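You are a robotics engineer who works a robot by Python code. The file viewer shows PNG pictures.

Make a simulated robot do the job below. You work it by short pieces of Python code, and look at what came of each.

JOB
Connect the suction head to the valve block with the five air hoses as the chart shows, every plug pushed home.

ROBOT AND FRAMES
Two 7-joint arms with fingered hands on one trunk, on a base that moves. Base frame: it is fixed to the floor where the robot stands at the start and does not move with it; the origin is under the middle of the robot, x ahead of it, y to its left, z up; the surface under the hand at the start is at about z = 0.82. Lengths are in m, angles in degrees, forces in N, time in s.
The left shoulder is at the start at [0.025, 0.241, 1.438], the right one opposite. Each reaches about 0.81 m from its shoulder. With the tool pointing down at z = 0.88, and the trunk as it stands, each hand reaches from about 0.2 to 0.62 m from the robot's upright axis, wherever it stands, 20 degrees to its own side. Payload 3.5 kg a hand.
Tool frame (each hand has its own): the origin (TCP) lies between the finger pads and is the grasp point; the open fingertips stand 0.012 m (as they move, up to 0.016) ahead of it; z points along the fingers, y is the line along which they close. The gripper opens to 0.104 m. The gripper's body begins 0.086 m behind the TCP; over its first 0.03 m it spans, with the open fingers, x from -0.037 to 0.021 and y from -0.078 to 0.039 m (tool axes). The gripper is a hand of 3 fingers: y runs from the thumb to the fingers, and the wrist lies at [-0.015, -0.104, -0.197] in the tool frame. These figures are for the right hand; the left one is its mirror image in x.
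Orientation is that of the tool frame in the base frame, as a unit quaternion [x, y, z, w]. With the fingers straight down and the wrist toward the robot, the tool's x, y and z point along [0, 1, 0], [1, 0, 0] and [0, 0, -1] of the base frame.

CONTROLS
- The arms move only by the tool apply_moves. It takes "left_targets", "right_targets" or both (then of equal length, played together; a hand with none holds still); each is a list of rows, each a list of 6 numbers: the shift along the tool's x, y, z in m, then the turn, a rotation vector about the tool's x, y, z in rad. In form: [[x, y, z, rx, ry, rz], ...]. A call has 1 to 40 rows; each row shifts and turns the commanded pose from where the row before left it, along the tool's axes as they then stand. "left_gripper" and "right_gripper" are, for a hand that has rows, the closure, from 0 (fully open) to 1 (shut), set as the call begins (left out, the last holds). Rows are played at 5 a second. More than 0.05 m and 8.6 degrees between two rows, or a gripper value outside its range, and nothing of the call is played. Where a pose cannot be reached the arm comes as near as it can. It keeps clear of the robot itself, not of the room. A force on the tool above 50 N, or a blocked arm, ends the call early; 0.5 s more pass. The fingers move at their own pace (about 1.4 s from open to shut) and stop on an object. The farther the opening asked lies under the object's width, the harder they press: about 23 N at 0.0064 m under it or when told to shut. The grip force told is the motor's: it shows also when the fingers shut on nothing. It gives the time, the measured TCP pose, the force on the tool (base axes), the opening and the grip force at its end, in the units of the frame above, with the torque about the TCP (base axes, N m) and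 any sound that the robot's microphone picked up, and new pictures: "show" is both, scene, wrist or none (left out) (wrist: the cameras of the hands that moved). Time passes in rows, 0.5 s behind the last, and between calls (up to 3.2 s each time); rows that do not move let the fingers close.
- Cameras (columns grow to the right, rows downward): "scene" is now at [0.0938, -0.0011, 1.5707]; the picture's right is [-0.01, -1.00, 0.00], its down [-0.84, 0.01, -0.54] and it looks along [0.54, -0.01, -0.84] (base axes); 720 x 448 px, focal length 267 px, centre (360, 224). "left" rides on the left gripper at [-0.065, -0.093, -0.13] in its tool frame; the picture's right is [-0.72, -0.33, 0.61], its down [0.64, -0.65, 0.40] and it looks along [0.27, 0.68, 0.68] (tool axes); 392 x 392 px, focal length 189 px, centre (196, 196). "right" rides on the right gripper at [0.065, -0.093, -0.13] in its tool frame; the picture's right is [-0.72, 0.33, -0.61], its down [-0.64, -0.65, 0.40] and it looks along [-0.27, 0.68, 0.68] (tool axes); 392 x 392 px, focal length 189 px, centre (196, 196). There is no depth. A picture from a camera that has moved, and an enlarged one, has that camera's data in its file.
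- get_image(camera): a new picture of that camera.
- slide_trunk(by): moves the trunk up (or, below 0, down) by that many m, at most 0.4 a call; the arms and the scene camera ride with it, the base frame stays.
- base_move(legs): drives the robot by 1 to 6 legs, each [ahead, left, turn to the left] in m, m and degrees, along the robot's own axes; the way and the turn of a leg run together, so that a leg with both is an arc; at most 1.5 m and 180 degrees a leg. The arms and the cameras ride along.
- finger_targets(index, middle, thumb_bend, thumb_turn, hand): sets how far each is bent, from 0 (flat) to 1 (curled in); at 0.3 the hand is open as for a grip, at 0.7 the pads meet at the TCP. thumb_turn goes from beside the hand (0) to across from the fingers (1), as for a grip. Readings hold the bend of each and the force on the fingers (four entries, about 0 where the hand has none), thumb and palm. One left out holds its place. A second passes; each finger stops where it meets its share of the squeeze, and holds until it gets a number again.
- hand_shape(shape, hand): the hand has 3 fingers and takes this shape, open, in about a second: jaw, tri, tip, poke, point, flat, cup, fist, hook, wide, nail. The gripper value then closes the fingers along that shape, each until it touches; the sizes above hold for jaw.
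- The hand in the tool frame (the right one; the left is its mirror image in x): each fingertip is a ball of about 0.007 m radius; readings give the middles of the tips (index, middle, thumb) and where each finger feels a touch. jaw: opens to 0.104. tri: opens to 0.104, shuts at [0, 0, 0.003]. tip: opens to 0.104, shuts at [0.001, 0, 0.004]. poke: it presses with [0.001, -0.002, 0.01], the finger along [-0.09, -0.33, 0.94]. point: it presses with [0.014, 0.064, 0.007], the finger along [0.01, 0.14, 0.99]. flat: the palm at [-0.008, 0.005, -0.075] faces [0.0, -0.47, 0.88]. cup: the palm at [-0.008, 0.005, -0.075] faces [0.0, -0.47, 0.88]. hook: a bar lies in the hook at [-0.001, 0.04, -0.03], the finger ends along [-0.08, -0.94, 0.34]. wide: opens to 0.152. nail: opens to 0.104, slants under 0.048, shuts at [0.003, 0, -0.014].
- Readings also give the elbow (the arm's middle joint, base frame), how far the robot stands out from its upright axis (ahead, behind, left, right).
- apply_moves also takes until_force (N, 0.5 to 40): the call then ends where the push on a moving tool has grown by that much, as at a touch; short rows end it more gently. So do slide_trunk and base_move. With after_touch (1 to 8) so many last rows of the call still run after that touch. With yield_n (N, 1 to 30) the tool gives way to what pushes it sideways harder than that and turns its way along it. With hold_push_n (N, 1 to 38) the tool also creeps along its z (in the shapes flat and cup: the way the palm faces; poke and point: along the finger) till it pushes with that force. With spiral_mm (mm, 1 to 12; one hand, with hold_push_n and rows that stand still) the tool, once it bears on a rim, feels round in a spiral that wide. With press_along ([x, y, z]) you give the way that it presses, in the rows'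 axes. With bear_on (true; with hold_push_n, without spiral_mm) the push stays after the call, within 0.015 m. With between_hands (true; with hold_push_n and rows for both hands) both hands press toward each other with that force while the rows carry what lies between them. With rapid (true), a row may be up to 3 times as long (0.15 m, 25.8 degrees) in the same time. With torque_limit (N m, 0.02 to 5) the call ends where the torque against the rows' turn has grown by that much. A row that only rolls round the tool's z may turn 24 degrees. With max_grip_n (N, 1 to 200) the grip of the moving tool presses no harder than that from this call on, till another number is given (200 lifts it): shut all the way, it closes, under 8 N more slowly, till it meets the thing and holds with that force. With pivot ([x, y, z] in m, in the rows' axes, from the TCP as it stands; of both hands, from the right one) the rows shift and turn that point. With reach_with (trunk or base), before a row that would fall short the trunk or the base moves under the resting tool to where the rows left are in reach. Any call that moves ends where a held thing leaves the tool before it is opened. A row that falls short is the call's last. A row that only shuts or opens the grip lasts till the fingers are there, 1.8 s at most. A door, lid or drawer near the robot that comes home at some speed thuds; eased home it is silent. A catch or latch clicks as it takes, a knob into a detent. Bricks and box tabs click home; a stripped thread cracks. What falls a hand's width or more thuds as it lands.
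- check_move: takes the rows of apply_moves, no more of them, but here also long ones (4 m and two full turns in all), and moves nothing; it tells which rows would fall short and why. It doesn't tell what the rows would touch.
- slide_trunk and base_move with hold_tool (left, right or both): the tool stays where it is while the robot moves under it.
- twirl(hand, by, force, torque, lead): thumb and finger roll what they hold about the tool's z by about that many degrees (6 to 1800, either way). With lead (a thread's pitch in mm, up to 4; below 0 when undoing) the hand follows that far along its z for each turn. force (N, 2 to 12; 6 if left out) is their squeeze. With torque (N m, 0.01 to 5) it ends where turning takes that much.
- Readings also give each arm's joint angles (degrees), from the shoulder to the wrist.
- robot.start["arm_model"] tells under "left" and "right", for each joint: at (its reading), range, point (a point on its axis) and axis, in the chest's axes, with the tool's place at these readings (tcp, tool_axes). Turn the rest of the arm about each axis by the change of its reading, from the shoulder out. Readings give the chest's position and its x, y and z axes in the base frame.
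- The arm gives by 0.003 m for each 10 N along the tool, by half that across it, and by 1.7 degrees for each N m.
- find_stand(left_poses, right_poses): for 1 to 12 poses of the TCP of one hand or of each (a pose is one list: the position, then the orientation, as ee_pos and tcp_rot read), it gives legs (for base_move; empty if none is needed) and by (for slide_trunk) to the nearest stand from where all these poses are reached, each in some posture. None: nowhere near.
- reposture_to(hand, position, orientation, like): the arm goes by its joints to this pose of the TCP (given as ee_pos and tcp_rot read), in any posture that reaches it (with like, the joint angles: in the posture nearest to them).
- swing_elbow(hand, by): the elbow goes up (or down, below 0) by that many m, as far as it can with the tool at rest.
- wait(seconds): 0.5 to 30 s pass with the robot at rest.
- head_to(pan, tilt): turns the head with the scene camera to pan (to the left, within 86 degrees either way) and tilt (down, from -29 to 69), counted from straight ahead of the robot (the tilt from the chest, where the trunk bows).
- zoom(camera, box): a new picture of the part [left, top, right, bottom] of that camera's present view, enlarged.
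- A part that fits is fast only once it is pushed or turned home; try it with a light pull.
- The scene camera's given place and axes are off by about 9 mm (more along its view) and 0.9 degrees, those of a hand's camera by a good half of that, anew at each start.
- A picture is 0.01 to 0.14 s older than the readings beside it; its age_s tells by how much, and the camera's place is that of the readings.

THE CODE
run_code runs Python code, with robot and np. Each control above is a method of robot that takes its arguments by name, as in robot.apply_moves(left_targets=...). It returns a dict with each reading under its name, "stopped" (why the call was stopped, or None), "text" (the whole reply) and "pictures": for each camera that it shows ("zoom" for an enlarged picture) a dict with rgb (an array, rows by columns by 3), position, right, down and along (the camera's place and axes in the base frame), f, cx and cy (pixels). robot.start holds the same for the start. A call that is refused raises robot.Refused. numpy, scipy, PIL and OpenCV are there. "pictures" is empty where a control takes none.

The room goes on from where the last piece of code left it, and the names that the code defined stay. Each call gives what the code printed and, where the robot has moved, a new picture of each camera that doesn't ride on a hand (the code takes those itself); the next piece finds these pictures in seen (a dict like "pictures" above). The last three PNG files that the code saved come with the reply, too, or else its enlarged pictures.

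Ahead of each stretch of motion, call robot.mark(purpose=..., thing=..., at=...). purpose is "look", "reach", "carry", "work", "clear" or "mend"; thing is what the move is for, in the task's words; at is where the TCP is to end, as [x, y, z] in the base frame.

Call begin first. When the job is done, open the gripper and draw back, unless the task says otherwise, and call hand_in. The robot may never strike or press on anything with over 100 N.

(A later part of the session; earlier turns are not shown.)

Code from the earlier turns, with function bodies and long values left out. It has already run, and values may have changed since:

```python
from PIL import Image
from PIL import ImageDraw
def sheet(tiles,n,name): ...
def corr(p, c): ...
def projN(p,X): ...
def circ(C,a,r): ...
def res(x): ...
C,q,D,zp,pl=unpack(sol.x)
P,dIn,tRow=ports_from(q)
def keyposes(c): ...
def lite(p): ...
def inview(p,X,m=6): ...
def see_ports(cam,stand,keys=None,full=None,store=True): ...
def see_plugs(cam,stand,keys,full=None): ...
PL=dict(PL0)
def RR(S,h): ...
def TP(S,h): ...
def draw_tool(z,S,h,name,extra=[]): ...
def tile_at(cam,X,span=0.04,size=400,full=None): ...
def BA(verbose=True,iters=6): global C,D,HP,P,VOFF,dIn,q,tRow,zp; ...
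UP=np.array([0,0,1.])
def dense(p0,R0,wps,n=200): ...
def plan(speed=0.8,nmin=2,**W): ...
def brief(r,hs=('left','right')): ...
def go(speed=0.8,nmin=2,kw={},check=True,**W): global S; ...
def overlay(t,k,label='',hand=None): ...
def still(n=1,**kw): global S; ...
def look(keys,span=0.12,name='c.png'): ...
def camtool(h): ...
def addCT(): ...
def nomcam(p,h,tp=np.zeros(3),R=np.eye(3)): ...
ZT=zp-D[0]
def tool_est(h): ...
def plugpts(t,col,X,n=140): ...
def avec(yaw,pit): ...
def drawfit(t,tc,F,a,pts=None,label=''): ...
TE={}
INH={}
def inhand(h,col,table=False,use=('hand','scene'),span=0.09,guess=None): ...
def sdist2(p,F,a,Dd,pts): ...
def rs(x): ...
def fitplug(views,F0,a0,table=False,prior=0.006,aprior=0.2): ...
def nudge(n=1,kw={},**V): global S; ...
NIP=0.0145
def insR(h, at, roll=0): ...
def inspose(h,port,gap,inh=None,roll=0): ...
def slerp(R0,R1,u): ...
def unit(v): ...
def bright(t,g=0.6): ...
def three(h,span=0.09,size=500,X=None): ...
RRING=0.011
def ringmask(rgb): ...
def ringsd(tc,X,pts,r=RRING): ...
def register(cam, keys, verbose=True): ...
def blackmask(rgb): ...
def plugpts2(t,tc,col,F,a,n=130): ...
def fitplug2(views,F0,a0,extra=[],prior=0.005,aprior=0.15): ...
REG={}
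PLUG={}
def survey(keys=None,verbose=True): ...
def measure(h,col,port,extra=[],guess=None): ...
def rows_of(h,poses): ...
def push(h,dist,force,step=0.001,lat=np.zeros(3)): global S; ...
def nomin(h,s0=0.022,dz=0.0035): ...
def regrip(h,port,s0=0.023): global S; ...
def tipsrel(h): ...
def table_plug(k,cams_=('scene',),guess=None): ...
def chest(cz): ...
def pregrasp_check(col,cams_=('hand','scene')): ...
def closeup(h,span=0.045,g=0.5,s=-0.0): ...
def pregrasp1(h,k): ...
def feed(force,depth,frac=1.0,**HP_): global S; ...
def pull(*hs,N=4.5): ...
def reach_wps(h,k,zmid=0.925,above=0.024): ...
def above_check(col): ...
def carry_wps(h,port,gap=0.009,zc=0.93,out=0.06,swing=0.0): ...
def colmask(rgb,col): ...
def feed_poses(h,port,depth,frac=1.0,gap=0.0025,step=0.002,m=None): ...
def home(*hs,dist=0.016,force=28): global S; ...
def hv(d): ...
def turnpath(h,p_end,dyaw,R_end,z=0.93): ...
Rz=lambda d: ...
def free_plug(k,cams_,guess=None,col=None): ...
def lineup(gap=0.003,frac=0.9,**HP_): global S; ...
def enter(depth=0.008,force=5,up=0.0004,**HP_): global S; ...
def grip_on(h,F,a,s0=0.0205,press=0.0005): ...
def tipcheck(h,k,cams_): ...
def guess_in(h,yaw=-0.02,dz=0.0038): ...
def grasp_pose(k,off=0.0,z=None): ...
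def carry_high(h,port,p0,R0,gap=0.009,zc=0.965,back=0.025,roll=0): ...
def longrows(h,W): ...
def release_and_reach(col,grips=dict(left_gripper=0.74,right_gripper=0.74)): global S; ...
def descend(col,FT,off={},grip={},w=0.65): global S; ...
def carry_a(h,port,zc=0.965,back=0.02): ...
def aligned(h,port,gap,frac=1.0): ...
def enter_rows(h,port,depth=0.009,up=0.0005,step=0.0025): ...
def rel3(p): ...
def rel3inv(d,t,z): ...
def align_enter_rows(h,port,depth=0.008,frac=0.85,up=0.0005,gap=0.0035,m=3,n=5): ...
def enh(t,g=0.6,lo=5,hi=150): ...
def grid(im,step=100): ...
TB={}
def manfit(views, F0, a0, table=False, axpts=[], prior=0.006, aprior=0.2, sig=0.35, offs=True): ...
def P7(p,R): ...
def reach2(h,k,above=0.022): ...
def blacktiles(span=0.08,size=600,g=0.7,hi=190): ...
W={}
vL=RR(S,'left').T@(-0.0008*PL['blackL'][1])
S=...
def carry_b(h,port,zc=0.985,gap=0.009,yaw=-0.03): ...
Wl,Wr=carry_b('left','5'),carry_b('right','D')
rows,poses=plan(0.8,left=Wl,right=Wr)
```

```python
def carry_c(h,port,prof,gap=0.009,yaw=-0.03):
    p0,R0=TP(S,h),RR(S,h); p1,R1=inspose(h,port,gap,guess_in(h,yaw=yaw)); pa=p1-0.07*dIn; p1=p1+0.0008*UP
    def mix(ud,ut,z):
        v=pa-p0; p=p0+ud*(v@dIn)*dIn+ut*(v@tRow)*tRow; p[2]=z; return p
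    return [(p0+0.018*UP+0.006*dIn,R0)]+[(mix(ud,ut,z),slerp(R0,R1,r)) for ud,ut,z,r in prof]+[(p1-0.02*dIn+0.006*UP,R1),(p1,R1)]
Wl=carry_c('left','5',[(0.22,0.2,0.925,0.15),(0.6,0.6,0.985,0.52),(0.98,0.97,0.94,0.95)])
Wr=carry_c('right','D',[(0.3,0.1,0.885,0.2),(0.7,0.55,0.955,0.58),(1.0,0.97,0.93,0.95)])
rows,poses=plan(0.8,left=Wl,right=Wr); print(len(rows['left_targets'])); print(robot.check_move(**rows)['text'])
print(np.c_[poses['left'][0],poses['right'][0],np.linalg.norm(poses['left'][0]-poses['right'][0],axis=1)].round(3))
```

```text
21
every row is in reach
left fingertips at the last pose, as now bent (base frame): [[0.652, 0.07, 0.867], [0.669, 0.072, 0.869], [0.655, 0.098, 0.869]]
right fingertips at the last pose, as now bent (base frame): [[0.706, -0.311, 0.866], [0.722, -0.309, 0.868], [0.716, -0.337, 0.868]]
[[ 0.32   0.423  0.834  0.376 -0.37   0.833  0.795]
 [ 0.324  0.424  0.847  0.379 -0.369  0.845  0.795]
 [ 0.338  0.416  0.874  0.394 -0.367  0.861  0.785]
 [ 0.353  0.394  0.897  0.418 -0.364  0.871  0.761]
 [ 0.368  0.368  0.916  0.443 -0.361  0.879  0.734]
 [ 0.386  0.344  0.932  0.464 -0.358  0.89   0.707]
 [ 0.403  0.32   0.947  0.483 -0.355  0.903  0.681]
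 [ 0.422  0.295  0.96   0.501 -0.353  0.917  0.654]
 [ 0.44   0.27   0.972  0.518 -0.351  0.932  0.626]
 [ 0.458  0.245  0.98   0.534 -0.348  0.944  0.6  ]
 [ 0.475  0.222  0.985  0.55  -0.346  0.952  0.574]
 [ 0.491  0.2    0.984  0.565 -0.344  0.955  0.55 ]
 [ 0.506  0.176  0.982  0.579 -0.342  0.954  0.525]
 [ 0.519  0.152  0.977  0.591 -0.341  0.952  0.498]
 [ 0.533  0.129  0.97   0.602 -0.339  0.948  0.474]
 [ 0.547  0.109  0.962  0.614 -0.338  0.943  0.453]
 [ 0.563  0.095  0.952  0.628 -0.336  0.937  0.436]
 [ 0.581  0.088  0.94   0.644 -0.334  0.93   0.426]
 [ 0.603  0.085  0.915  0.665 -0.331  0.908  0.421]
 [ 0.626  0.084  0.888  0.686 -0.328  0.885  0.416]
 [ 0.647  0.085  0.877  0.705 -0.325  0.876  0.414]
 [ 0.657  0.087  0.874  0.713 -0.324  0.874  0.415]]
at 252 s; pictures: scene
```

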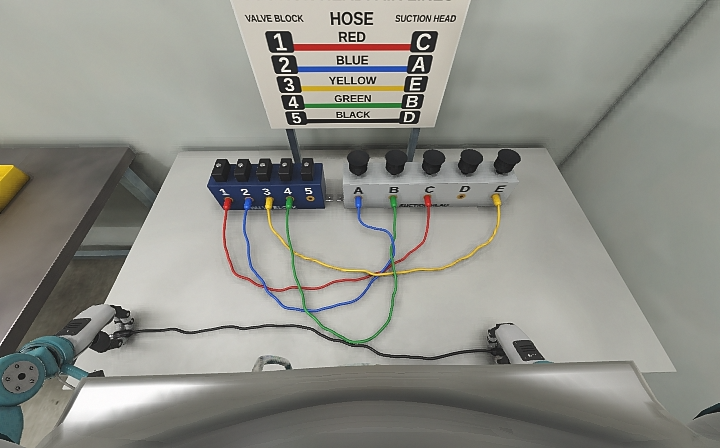

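```python
robot.mark(purpose='carry',thing='black hose to ports 5 and D',at=list(map(float,Wl[-1][0])))
go(left=Wl,right=Wr,speed=0.8,check=False)
PORT=dict(left='5',right='D')
for h in('left','right'): print(S[h+'_fingertips'],S.get(h+'_touch')); INH[h]=guess_in(h,yaw=-0.03)
BV={}
def grab(hs=('left','right'),span=0.075,size=600):
    survey(keys=['5','D'],verbose=True)
    for h in hs:
        tp,R=TE[h]; Ft,at=INH[h]; Fk,ak=tp+R@Ft,R@at; PLUG[h]=(Fk,ak)
        ts=three(h,span=span,size=size,X=Fk-0.009*ak); BV[h]=(ts,[corr(t,REG[t['cam']]) for t in ts])
def showb(h,name,g=0.6,hi=150):
    ts,tcs=BV[h]; Fk,ak=PLUG[h]; a1=[];a2=[]
    for t,tc in zip(ts,tcs):
        e=enh(t,g,5,hi); a1.append(grid(Image.fromarray(e['rgb']))); im=drawfit(e,tc,Fk,ak,None,t['cam']); d=ImageDraw.Draw(im)
        for r_ in(RRING,0.004):
            vv=[tuple(p_) for p_ in projN(tc,circ(P[PORT[h]],dIn,r_))]; d.line(vv+[vv[0]],fill='magenta',width=1)
        a2.append(im)
    sheet(a1+a2,len(ts),name)
grab(); showb('left','l.png'); showb('right','r.png')
```

```text
t 256.7 stopped: None
  left pos [0.655, 0.0846, 0.8725] F [-0.5, 0.2, 0.2] w 0.0112 grip 13.7 ff [7.1, 4.0, 0.0, 0.0, 11.0, 0.1] q [43.5, 16.3, -34.8, 62.9, 66.7, -74.3, -77.6]
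  right pos [0.7124, -0.3217, 0.8693] F [-0.7, 0.6, 1.1] w 0.0127 grip 8.9 ff [5.1, 3.6, 0.0, 0.1, 8.2, 0.0] q [46.4, 31.9, -33.3, 51.4, 82.1, -79.1, -97.6]
  NOTE ["left joints allow a turn about the tool's z of: [40.0, -100.0]", "right joints allow a turn about the tool's z of: [240.0, -30.0]"]
  err left [-1.6089 -2.0738 -1.7836] deg [-0.0405  0.11    0.0791]
  err right [-0.6894  2.4363 -4.9836] deg [-0.1473  0.2007  0.088 ]
[[-0.0059, 0.013, 0.0042], [0.0109, 0.0137, 0.004], [-0.0001, -0.0127, 0.0028]] [[-0.0069, 0.0092, 0.0054], [0.011, 0.0079, 0.0042], [0.0001, -0.0079, 0.0038]]
[[0.0062, 0.0121, 0.0045], [-0.0104, 0.012, 0.0041], [-0.0002, -0.0133, 0.003]] [[0.0037, 0.0085, 0.0047], [-0.0094, 0.0076, 0.0038], [-0.001, -0.0085, 0.0044]]
reg scene [] [0. 0. 0. 0. 0. 0.] 0.0
reg left ['5', 'D'] [ 0.0334 -0.1349 -0.107   0.4244 -0.9834 -0.7213] -0.14
reg right ['5', 'D'] [ 0.2805  0.1586 -0.1894  0.0901 -0.4905 -0.9501] -0.03
at 257 s; pictures: scene, l.png, r.png
```

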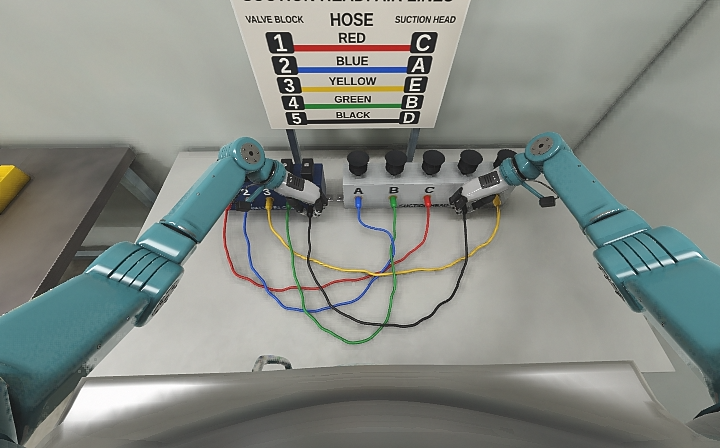

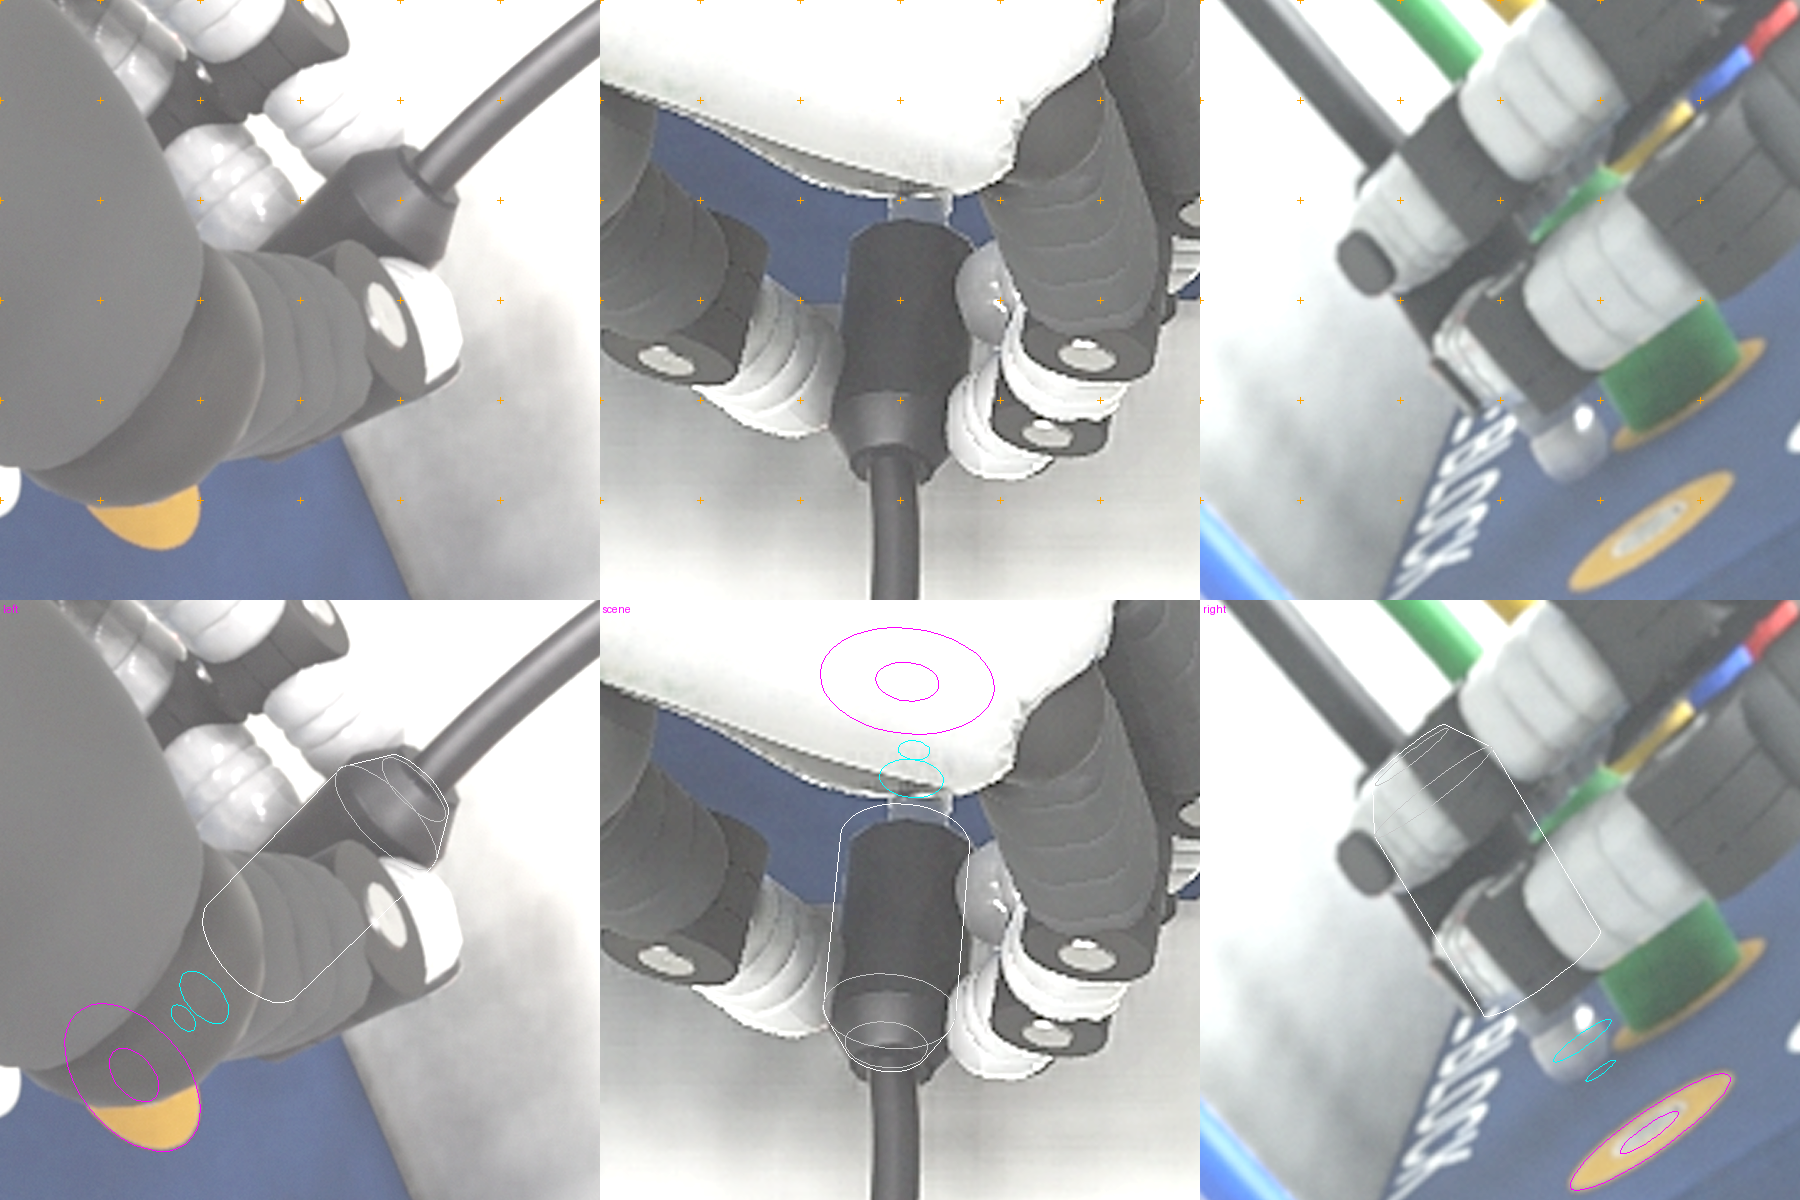

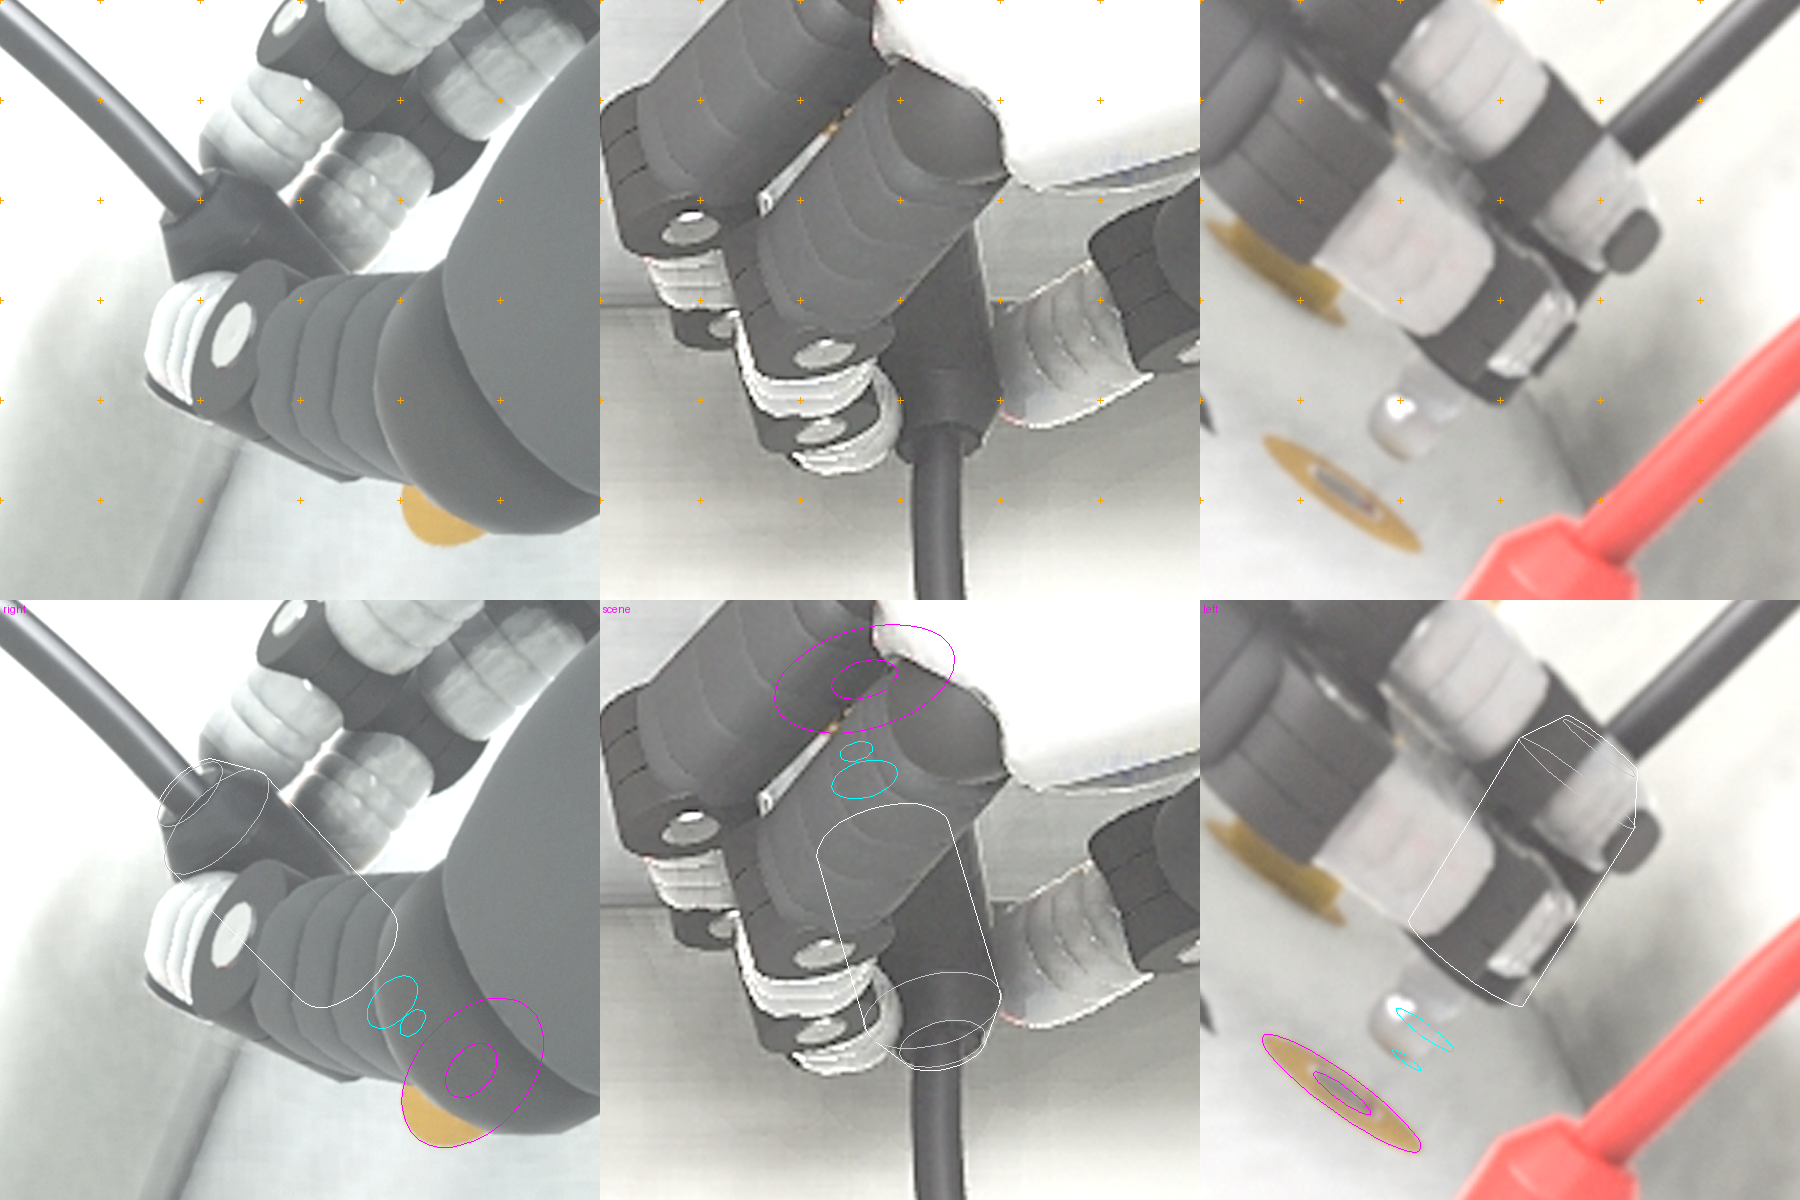

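```python
def bfit(h,sil,ax):
    ts,tcs=BV[h]; Fk,ak=manfit(list(zip(tcs,sil)),*PLUG[h],axpts=ax); PLUG[h]=(Fk,ak); tp,R=TE[h]; INH[h]=(R.T@(Fk-tp),R.T@ak)
    e=Fk+NIP*ak-P[PORT[h]]; rel=tp+np.array(S[h+'_fingertips'])@R.T-Fk
    print(h,'nipple to port mm: along %.1f right %.1f up %.1f'%(e@dIn*1000,e@tRow*1000,e[2]*1000),'| axis deg right %.1f up %.1f'%(np.degrees(ak@tRow),np.degrees(ak[2])),'| tips s',-rel@ak*1000); tipsrel(h)
bfit('left',[[(275,240),(300,212),(325,183),(385,148),(410,146),(458,200),(450,230),(442,262)],[(248,250),(243,320),(233,400),(260,231),(305,220),(345,226),(370,245),(255,470),(333,468)],[(197,295),(225,345)]],
     [(0,-0.0316,(428,180)),(1,-0.0316,(294,464)),(2,0.0105,(367,440))])
bfit('right',[[(245,172),(275,192),(310,230),(345,268),(215,169),(162,220),(166,250),(172,278)],[(376,230),(386,290),(397,360),(401,400),(380,445),(298,440)],[(402,282),(380,315)]],
     [(0,-0.0316,(192,198)),(1,-0.0316,(339,444)),(2,0.0105,(205,422))])
def showo(name,hs=('left','right'),g=0.6,hi=150):
    out=[]
    for h in hs:
        ts,tcs=BV[h]; Fk,ak=PLUG[h]
        for t,tc in zip(ts,tcs):
            im=drawfit(enh(t,g,5,hi),tc,Fk,ak,None,t['cam']); d=ImageDraw.Draw(im)
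            for r_ in(RRING,0.004):
                vv=[tuple(p_) for p_ in projN(tc,circ(P[PORT[h]],dIn,r_))]; d.line(vv+[vv[0]],fill='magenta',width=1)
            out.append(im)
    sheet(out,3,name)
showo('c.png')
```

```text
rms 0.48 sd [ 0.3  0.2  0.3 10.6 11.8]
left nipple to port mm: along -11.9 right 2.3 up -2.2 | axis deg right 0.1 up -0.4 | tips s [25.219   8.6106 18.9345]
  tips right [ 12.1335  13.2962 -13.4014] up [-0.0065  2.3553  2.1281]
rms 0.71 sd [ 0.3  0.2  0.3 12.7 11.9]
right nipple to port mm: along -7.4 right 2.1 up -1.8 | axis deg right 4.6 up 3.2 | tips s [29.3206 12.8703 20.2197]
  tips right [-12.0755 -13.8255  12.3764] up [-0.914   0.5173  0.8926]
at 257 s; pictures: c.png
```

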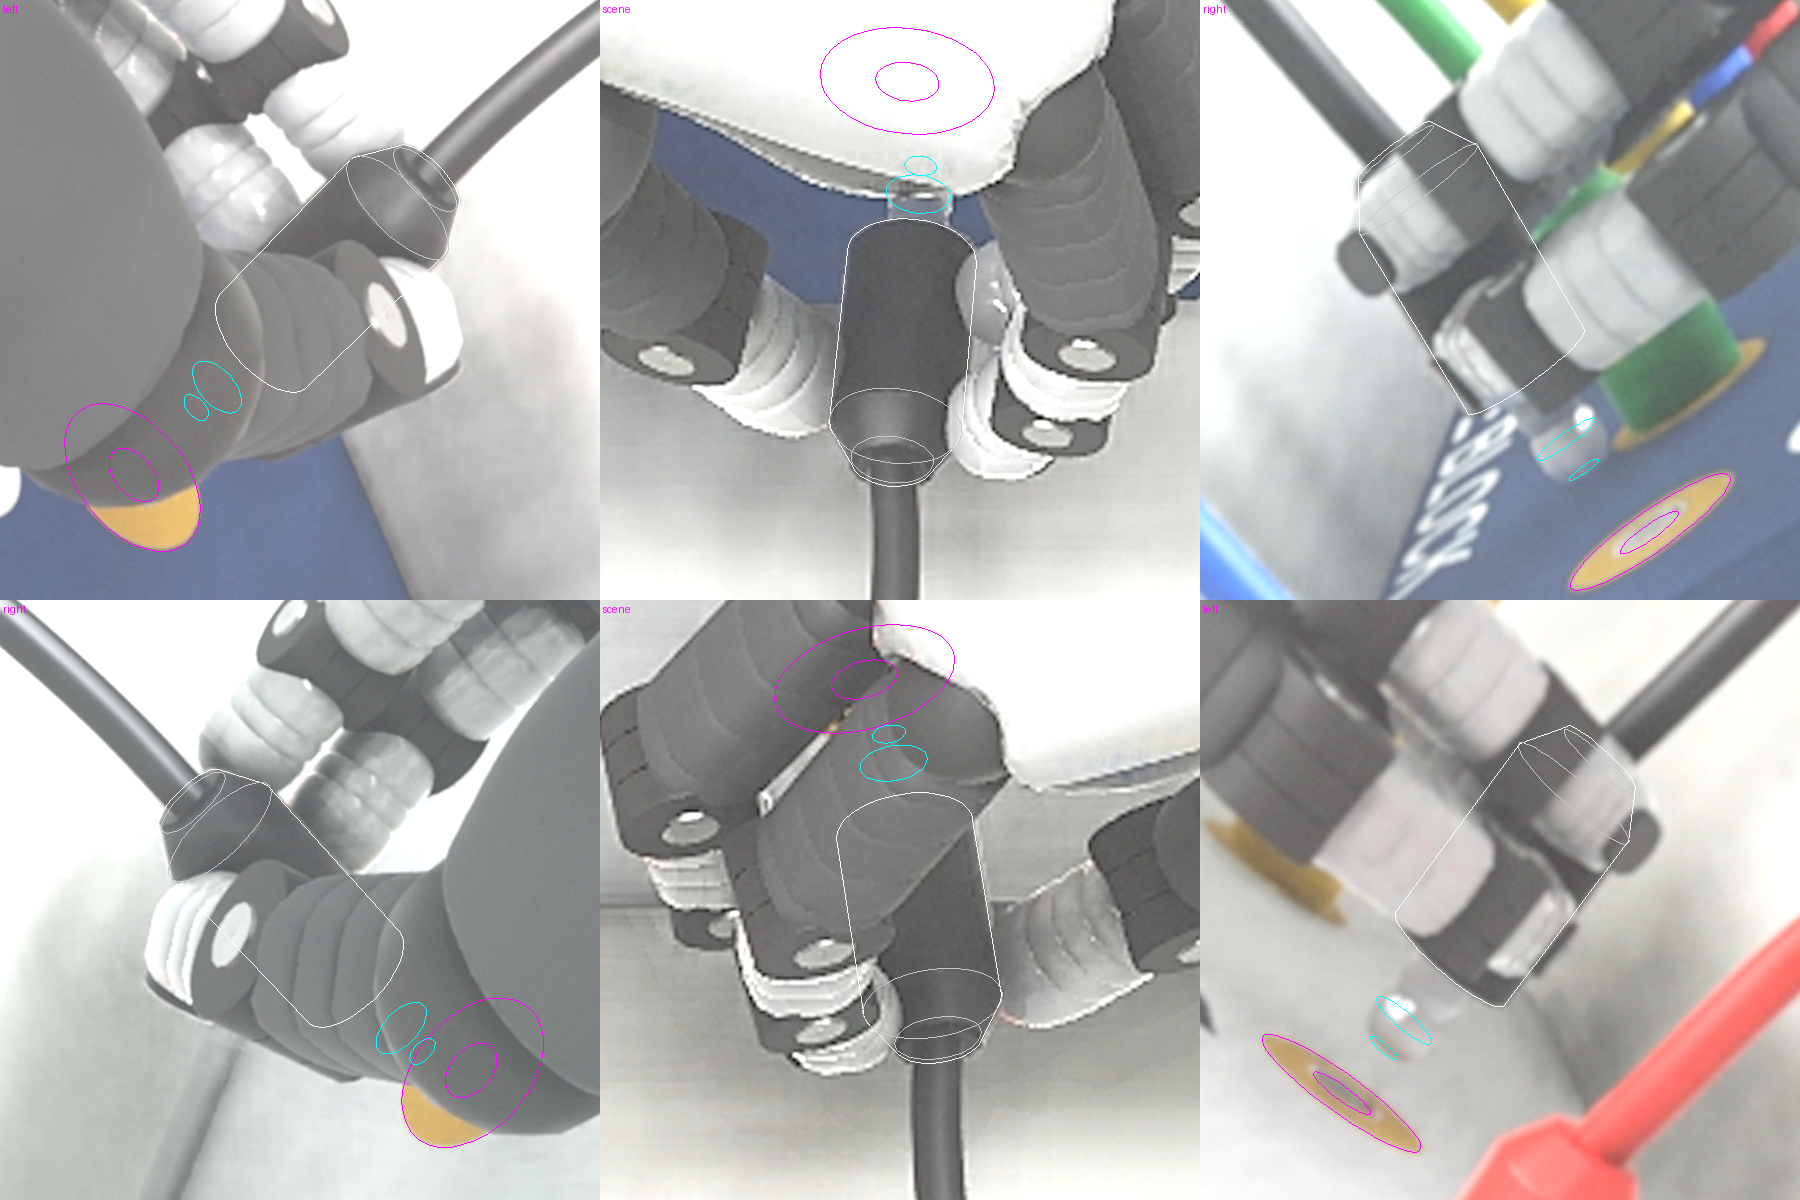

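```python
rl,pl=align_enter_rows('left','5',depth=0.008,frac=0.8,up=0.0004)
rr,pr=align_enter_rows('right','D',depth=0.0085,frac=0.7,up=0.0005)
ck=robot.check_move(left_targets=rl,right_targets=rr)['text']; assert 'every row is in reach' in ck, ck
robot.mark(purpose='work',thing='black hose plugs into ports 5 and D',at=list(map(float,pl[-1][0])))
S=robot.apply_moves(left_targets=rl,right_targets=rr,until_force=8); brief(S)
for h,ps in(('left',pl),('right',pr)): print(h,'short by',(ps[-1][0]-TP(S,h))@np.c_[dIn,tRow,UP]*1000,S[h+'_fingertips'],S.get(h+'_touch'))
grab(); showo('c.png')
for h in('left','right'):
    Fk,ak=PLUG[h]; print(h,(Fk+NIP*ak-P[PORT[h]])@np.c_[dIn,tRow,UP]*1000)
```

```text
t 258.9 stopped: None
  left pos [0.6738, 0.0887, 0.8734] F [-2.8, -0.3, -0.8] w 0.0122 grip 13.3 ff [8.3, 3.9, 0.0, 0.0, 12.3, 0.1] q [47.4, 14.0, -34.5, 54.9, 67.4, -73.7, -81.7]
  right pos [0.7267, -0.3211, 0.8723] F [-6.0, -0.3, -0.7] w 0.0117 grip 13.6 ff [7.6, 4.6, 0.0, 0.1, 11.0, 0.0] q [53.3, 27.3, -34.8, 38.1, 81.3, -82.0, -105.9]
  NOTE ["left joints allow a turn about the tool's z of: [20.0, -100.0]", "right joints allow a turn about the tool's z of: [230.0, -10.0]"]
left short by [ 0.7044 -0.728   1.4512] [[-0.0059, 0.013, 0.0042], [0.011, 0.0134, 0.0028], [-0.001, -0.0128, 0.0029]] [[-0.0069, 0.0088, 0.0049], [0.0102, 0.0074, 0.0033], [-0.0006, -0.008, 0.004]]
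right short by [ 1.4417 -1.2783 -0.4474] [[0.0069, 0.0127, 0.004], [-0.0104, 0.012, 0.0041], [0.0012, -0.0132, 0.0029]] [[0.0049, 0.0086, 0.0045], [-0.0097, 0.0067, 0.0048], [-0.0001, -0.008, 0.0043]]
reg scene ['5', 'D'] [-0.0495 -0.0075 -0.158   0.0674 -0.0822  0.1659] -0.01
reg left ['D'] [-0.2924  0.2393  0.0084 -0.4694 -0.5842 -0.4338] -0.11
reg right ['5', 'D'] [-0.3086  0.3282 -0.1741 -0.1013 -0.3369 -0.0784] -0.05
left [ 7.6761  0.922  -0.2772]
right [ 6.1028 -0.058   0.7384]
at 259 s; pictures: scene, c.png
```

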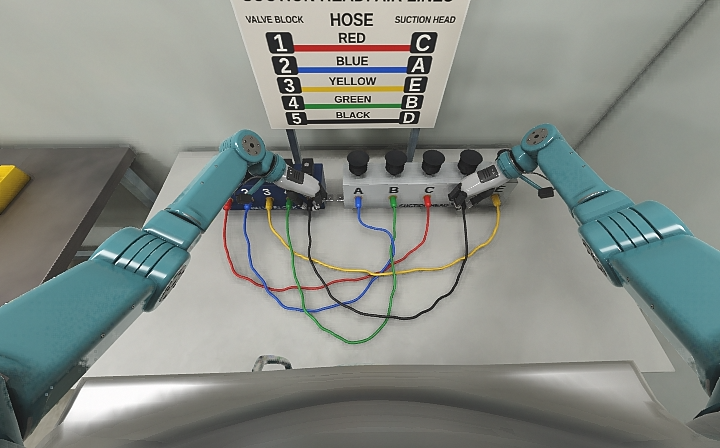

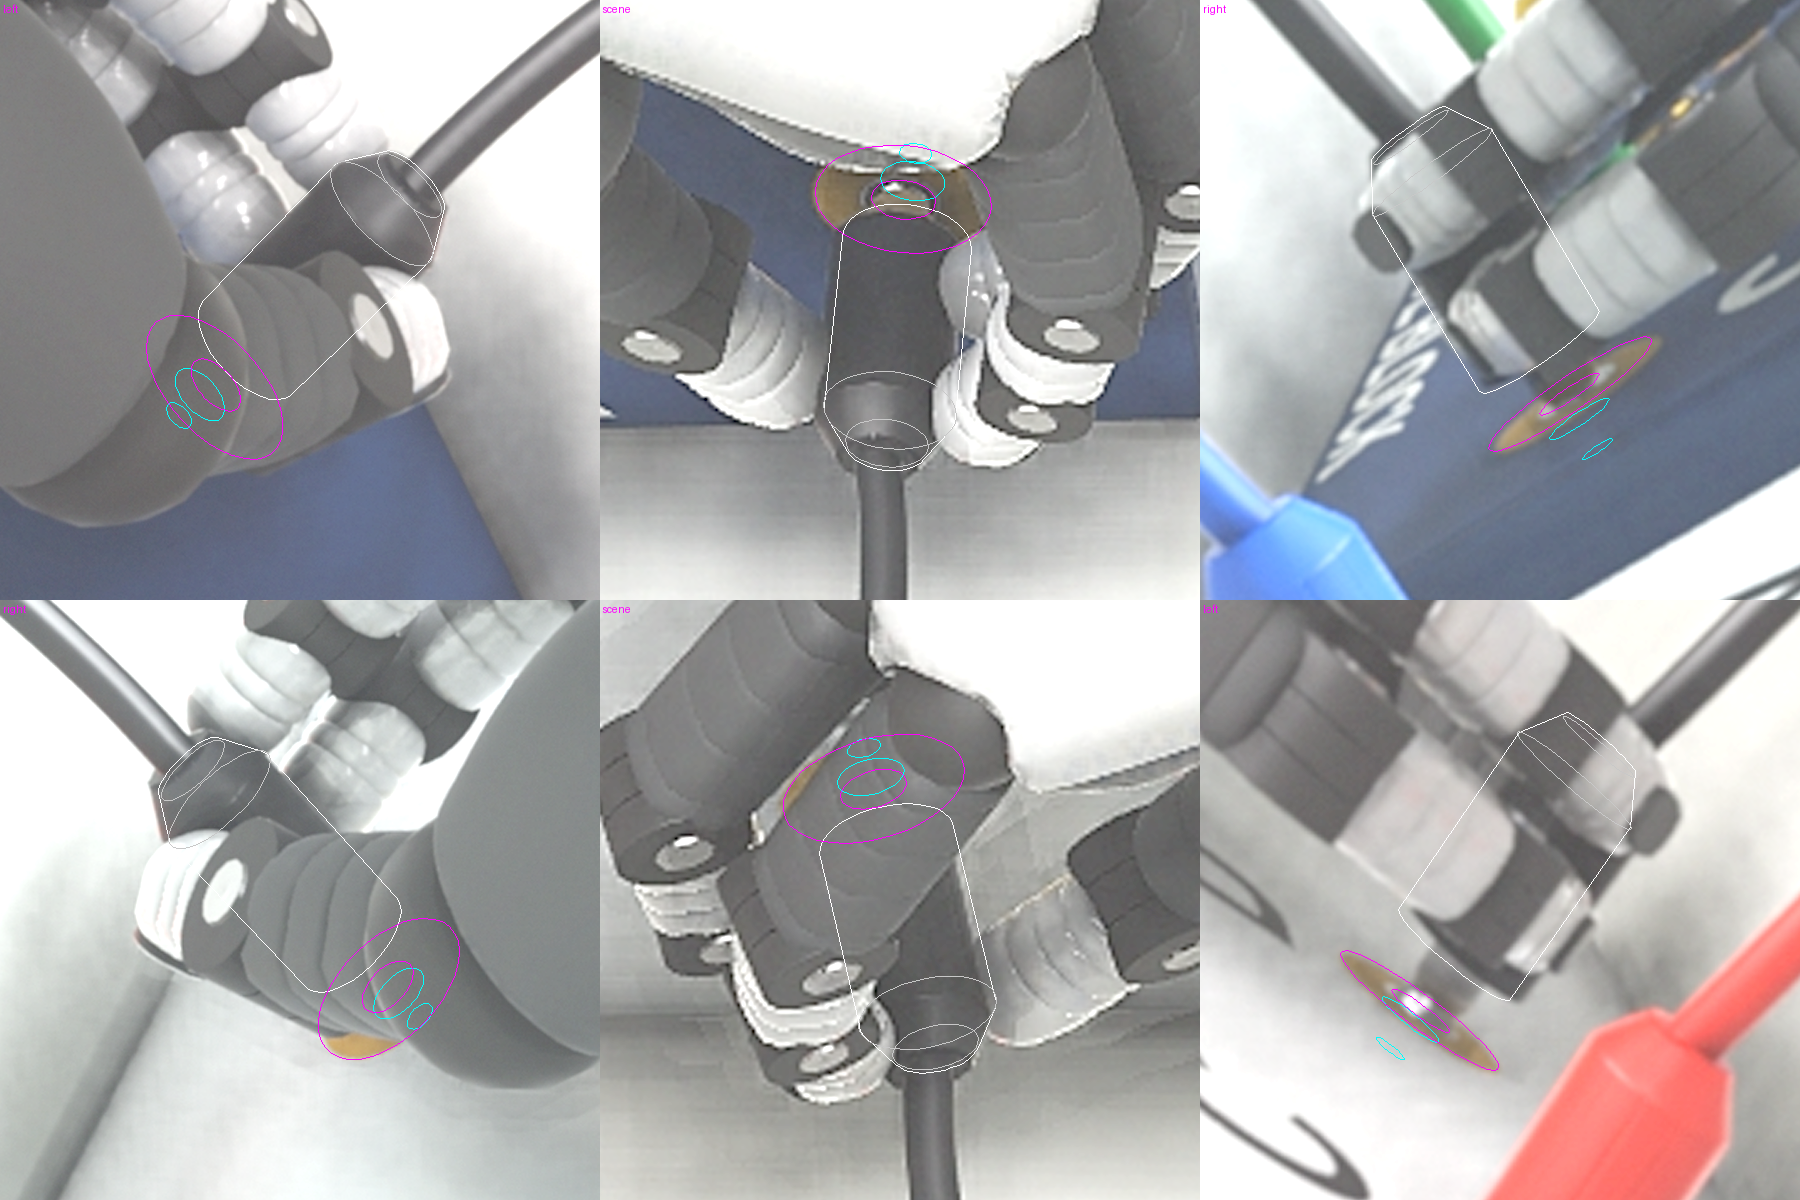

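```python
ck=robot.check_move(left_targets=rows_of('left',[(TP(S,'left')+0.017*dIn,RR(S,'left'))]),right_targets=rows_of('right',[(TP(S,'right')+0.020*dIn,RR(S,'right'))]))['text']; print(ck)
assert 'every row is in reach' in ck
robot.mark(purpose='work',thing='black hose plugs pushed home in 5 and D',at=list(map(float,TP(S,'left')+0.009*dIn)))
home('left','right',dist=0.014)
for h in('left','right'): print(h,S[h+'_fingertips'],S.get(h+'_touch'))
grab(); showo('c.png')
for h in('left','right'):
    Fk,ak=PLUG[h]; print(h,(Fk+NIP*ak-P[PORT[h]])@np.c_[dIn,tRow,UP]*1000)
```

```text
every row is in reach
left fingertips at the last pose, as now bent (base frame): [[0.689, 0.079, 0.87], [0.705, 0.081, 0.873], [0.691, 0.105, 0.871]]
right fingertips at the last pose, as now bent (base frame): [[0.74, -0.307, 0.868], [0.756, -0.304, 0.87], [0.751, -0.331, 0.87]]
t 260.7 stopped: None
  left pos [0.6831, 0.0908, 0.8761] F [-14.5, -4.5, -0.8] w 0.0114 grip 23.2 ff [15.7, 7.6, 0.0, 0.0, 20.7, 0.0] q [50.8, 11.8, -34.4, 47.4, 68.1, -73.7, -85.4]
  right pos [0.7369, -0.321, 0.8729] F [-25.1, -0.4, 3.0] w 0.0116 grip 22.9 ff [19.8, 8.9, 0.0, 0.0, 20.3, 0.0] q [66.7, 17.8, -35.2, 6.6, 78.8, -81.7, -121.7]
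  NOTE ["left joints allow a turn about the tool's z of: [10.0, -110.0]", "right joints allow a turn about the tool's z of: [0.0, 0.0]", 'heard: snap']
  left moved 9.5 force along -15.0 right 2.5 up -0.8 [0.0, 0.09, -0.05]
  right moved 10.1 force along -24.9 right -3.0 up 3.0 [-0.01, 0.15, 0.22]
left [[-0.0054, 0.0132, 0.0038], [0.0096, 0.0132, 0.0041], [-0.0025, -0.0114, 0.0028]] [[-0.0053, 0.0094, 0.0035], [0.0088, 0.0081, 0.004], [-0.002, -0.0082, 0.0049]]
right [[0.0091, 0.0151, 0.0033], [-0.0112, 0.0126, 0.0044], [0.0039, -0.0103, 0.0018]] [[0.0084, 0.011, 0.0038], [-0.0101, 0.0091, 0.004], [0.0042, -0.0056, 0.0029]]
reg scene [] [0. 0. 0. 0. 0. 0.] 0.0
reg left ['D'] [-0.0863  0.0199 -0.0192 -0.0146 -0.191  -0.0965] -0.02
reg right [] [0. 0. 0. 0. 0. 0.] 0.0
left [16.8868 -0.0373  1.2736]
right [15.534   1.6297  0.8551]
at 261 s; pictures: scene, c.png
```

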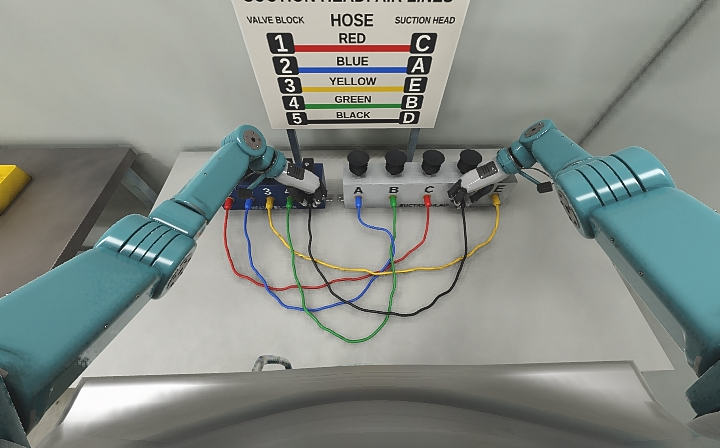

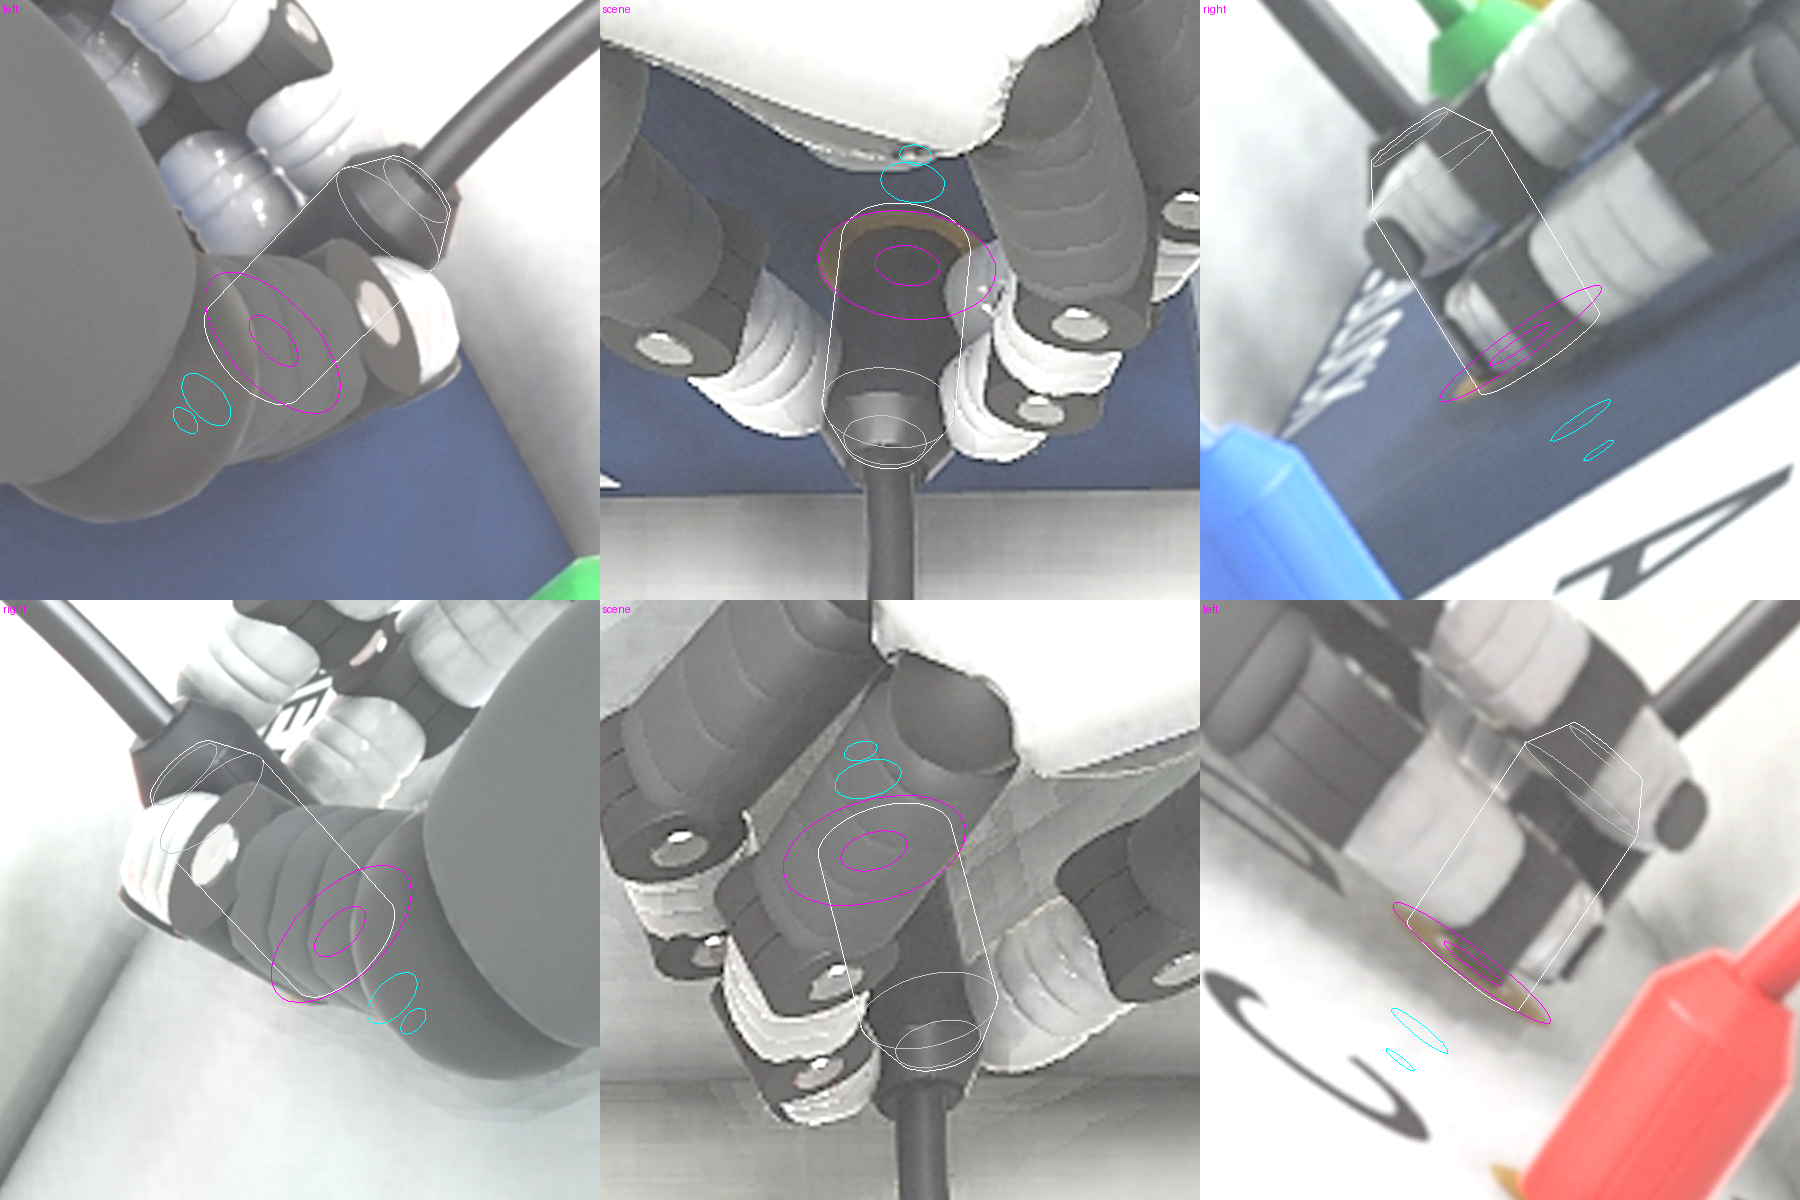

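```python
PLUG['right']=(PLUG['right'][0]-0.004*dIn,PLUG['right'][1])
bfit('right',[[(190,100),(133,145),(240,118),(280,168),(310,200),(137,175),(145,203)],[(347,280),(375,380),(385,440),(363,498),(278,498)],[]],[(0,-0.0316,(161,123)),(1,-0.0316,(320,498))])
bfit('left',[[(278,237),(305,208),(335,172),(385,146),(408,145),(461,198),(452,232),(445,262)],[(237,262),(230,330),(260,233),(305,225),(345,234),(245,470),(330,470)],[]],[(0,-0.0316,(430,178)),(1,-0.0316,(288,466))])
showo('c.png')
```

```text
rms 0.82 sd [ 0.3  0.3  0.4 13.6 22.2]
right nipple to port mm: along 9.9 right 0.7 up -0.2 | axis deg right 3.1 up 1.8 | tips s [27.5426  7.0718 18.5566]
  tips right [-12.0041 -12.6932  12.2706] up [1.0567 1.2012 2.6616]
rms 0.67 sd [ 0.4  0.3  0.5 11.7 19. ]
left nipple to port mm: along 14.6 right -0.5 up 0.9 | axis deg right -0.6 up -0.2 | tips s [22.7412  7.8354 18.8665]
  tips right [ 12.1443  12.8217 -12.3066] up [1.0487 2.6125 2.3331]
at 261 s; pictures: c.png
```

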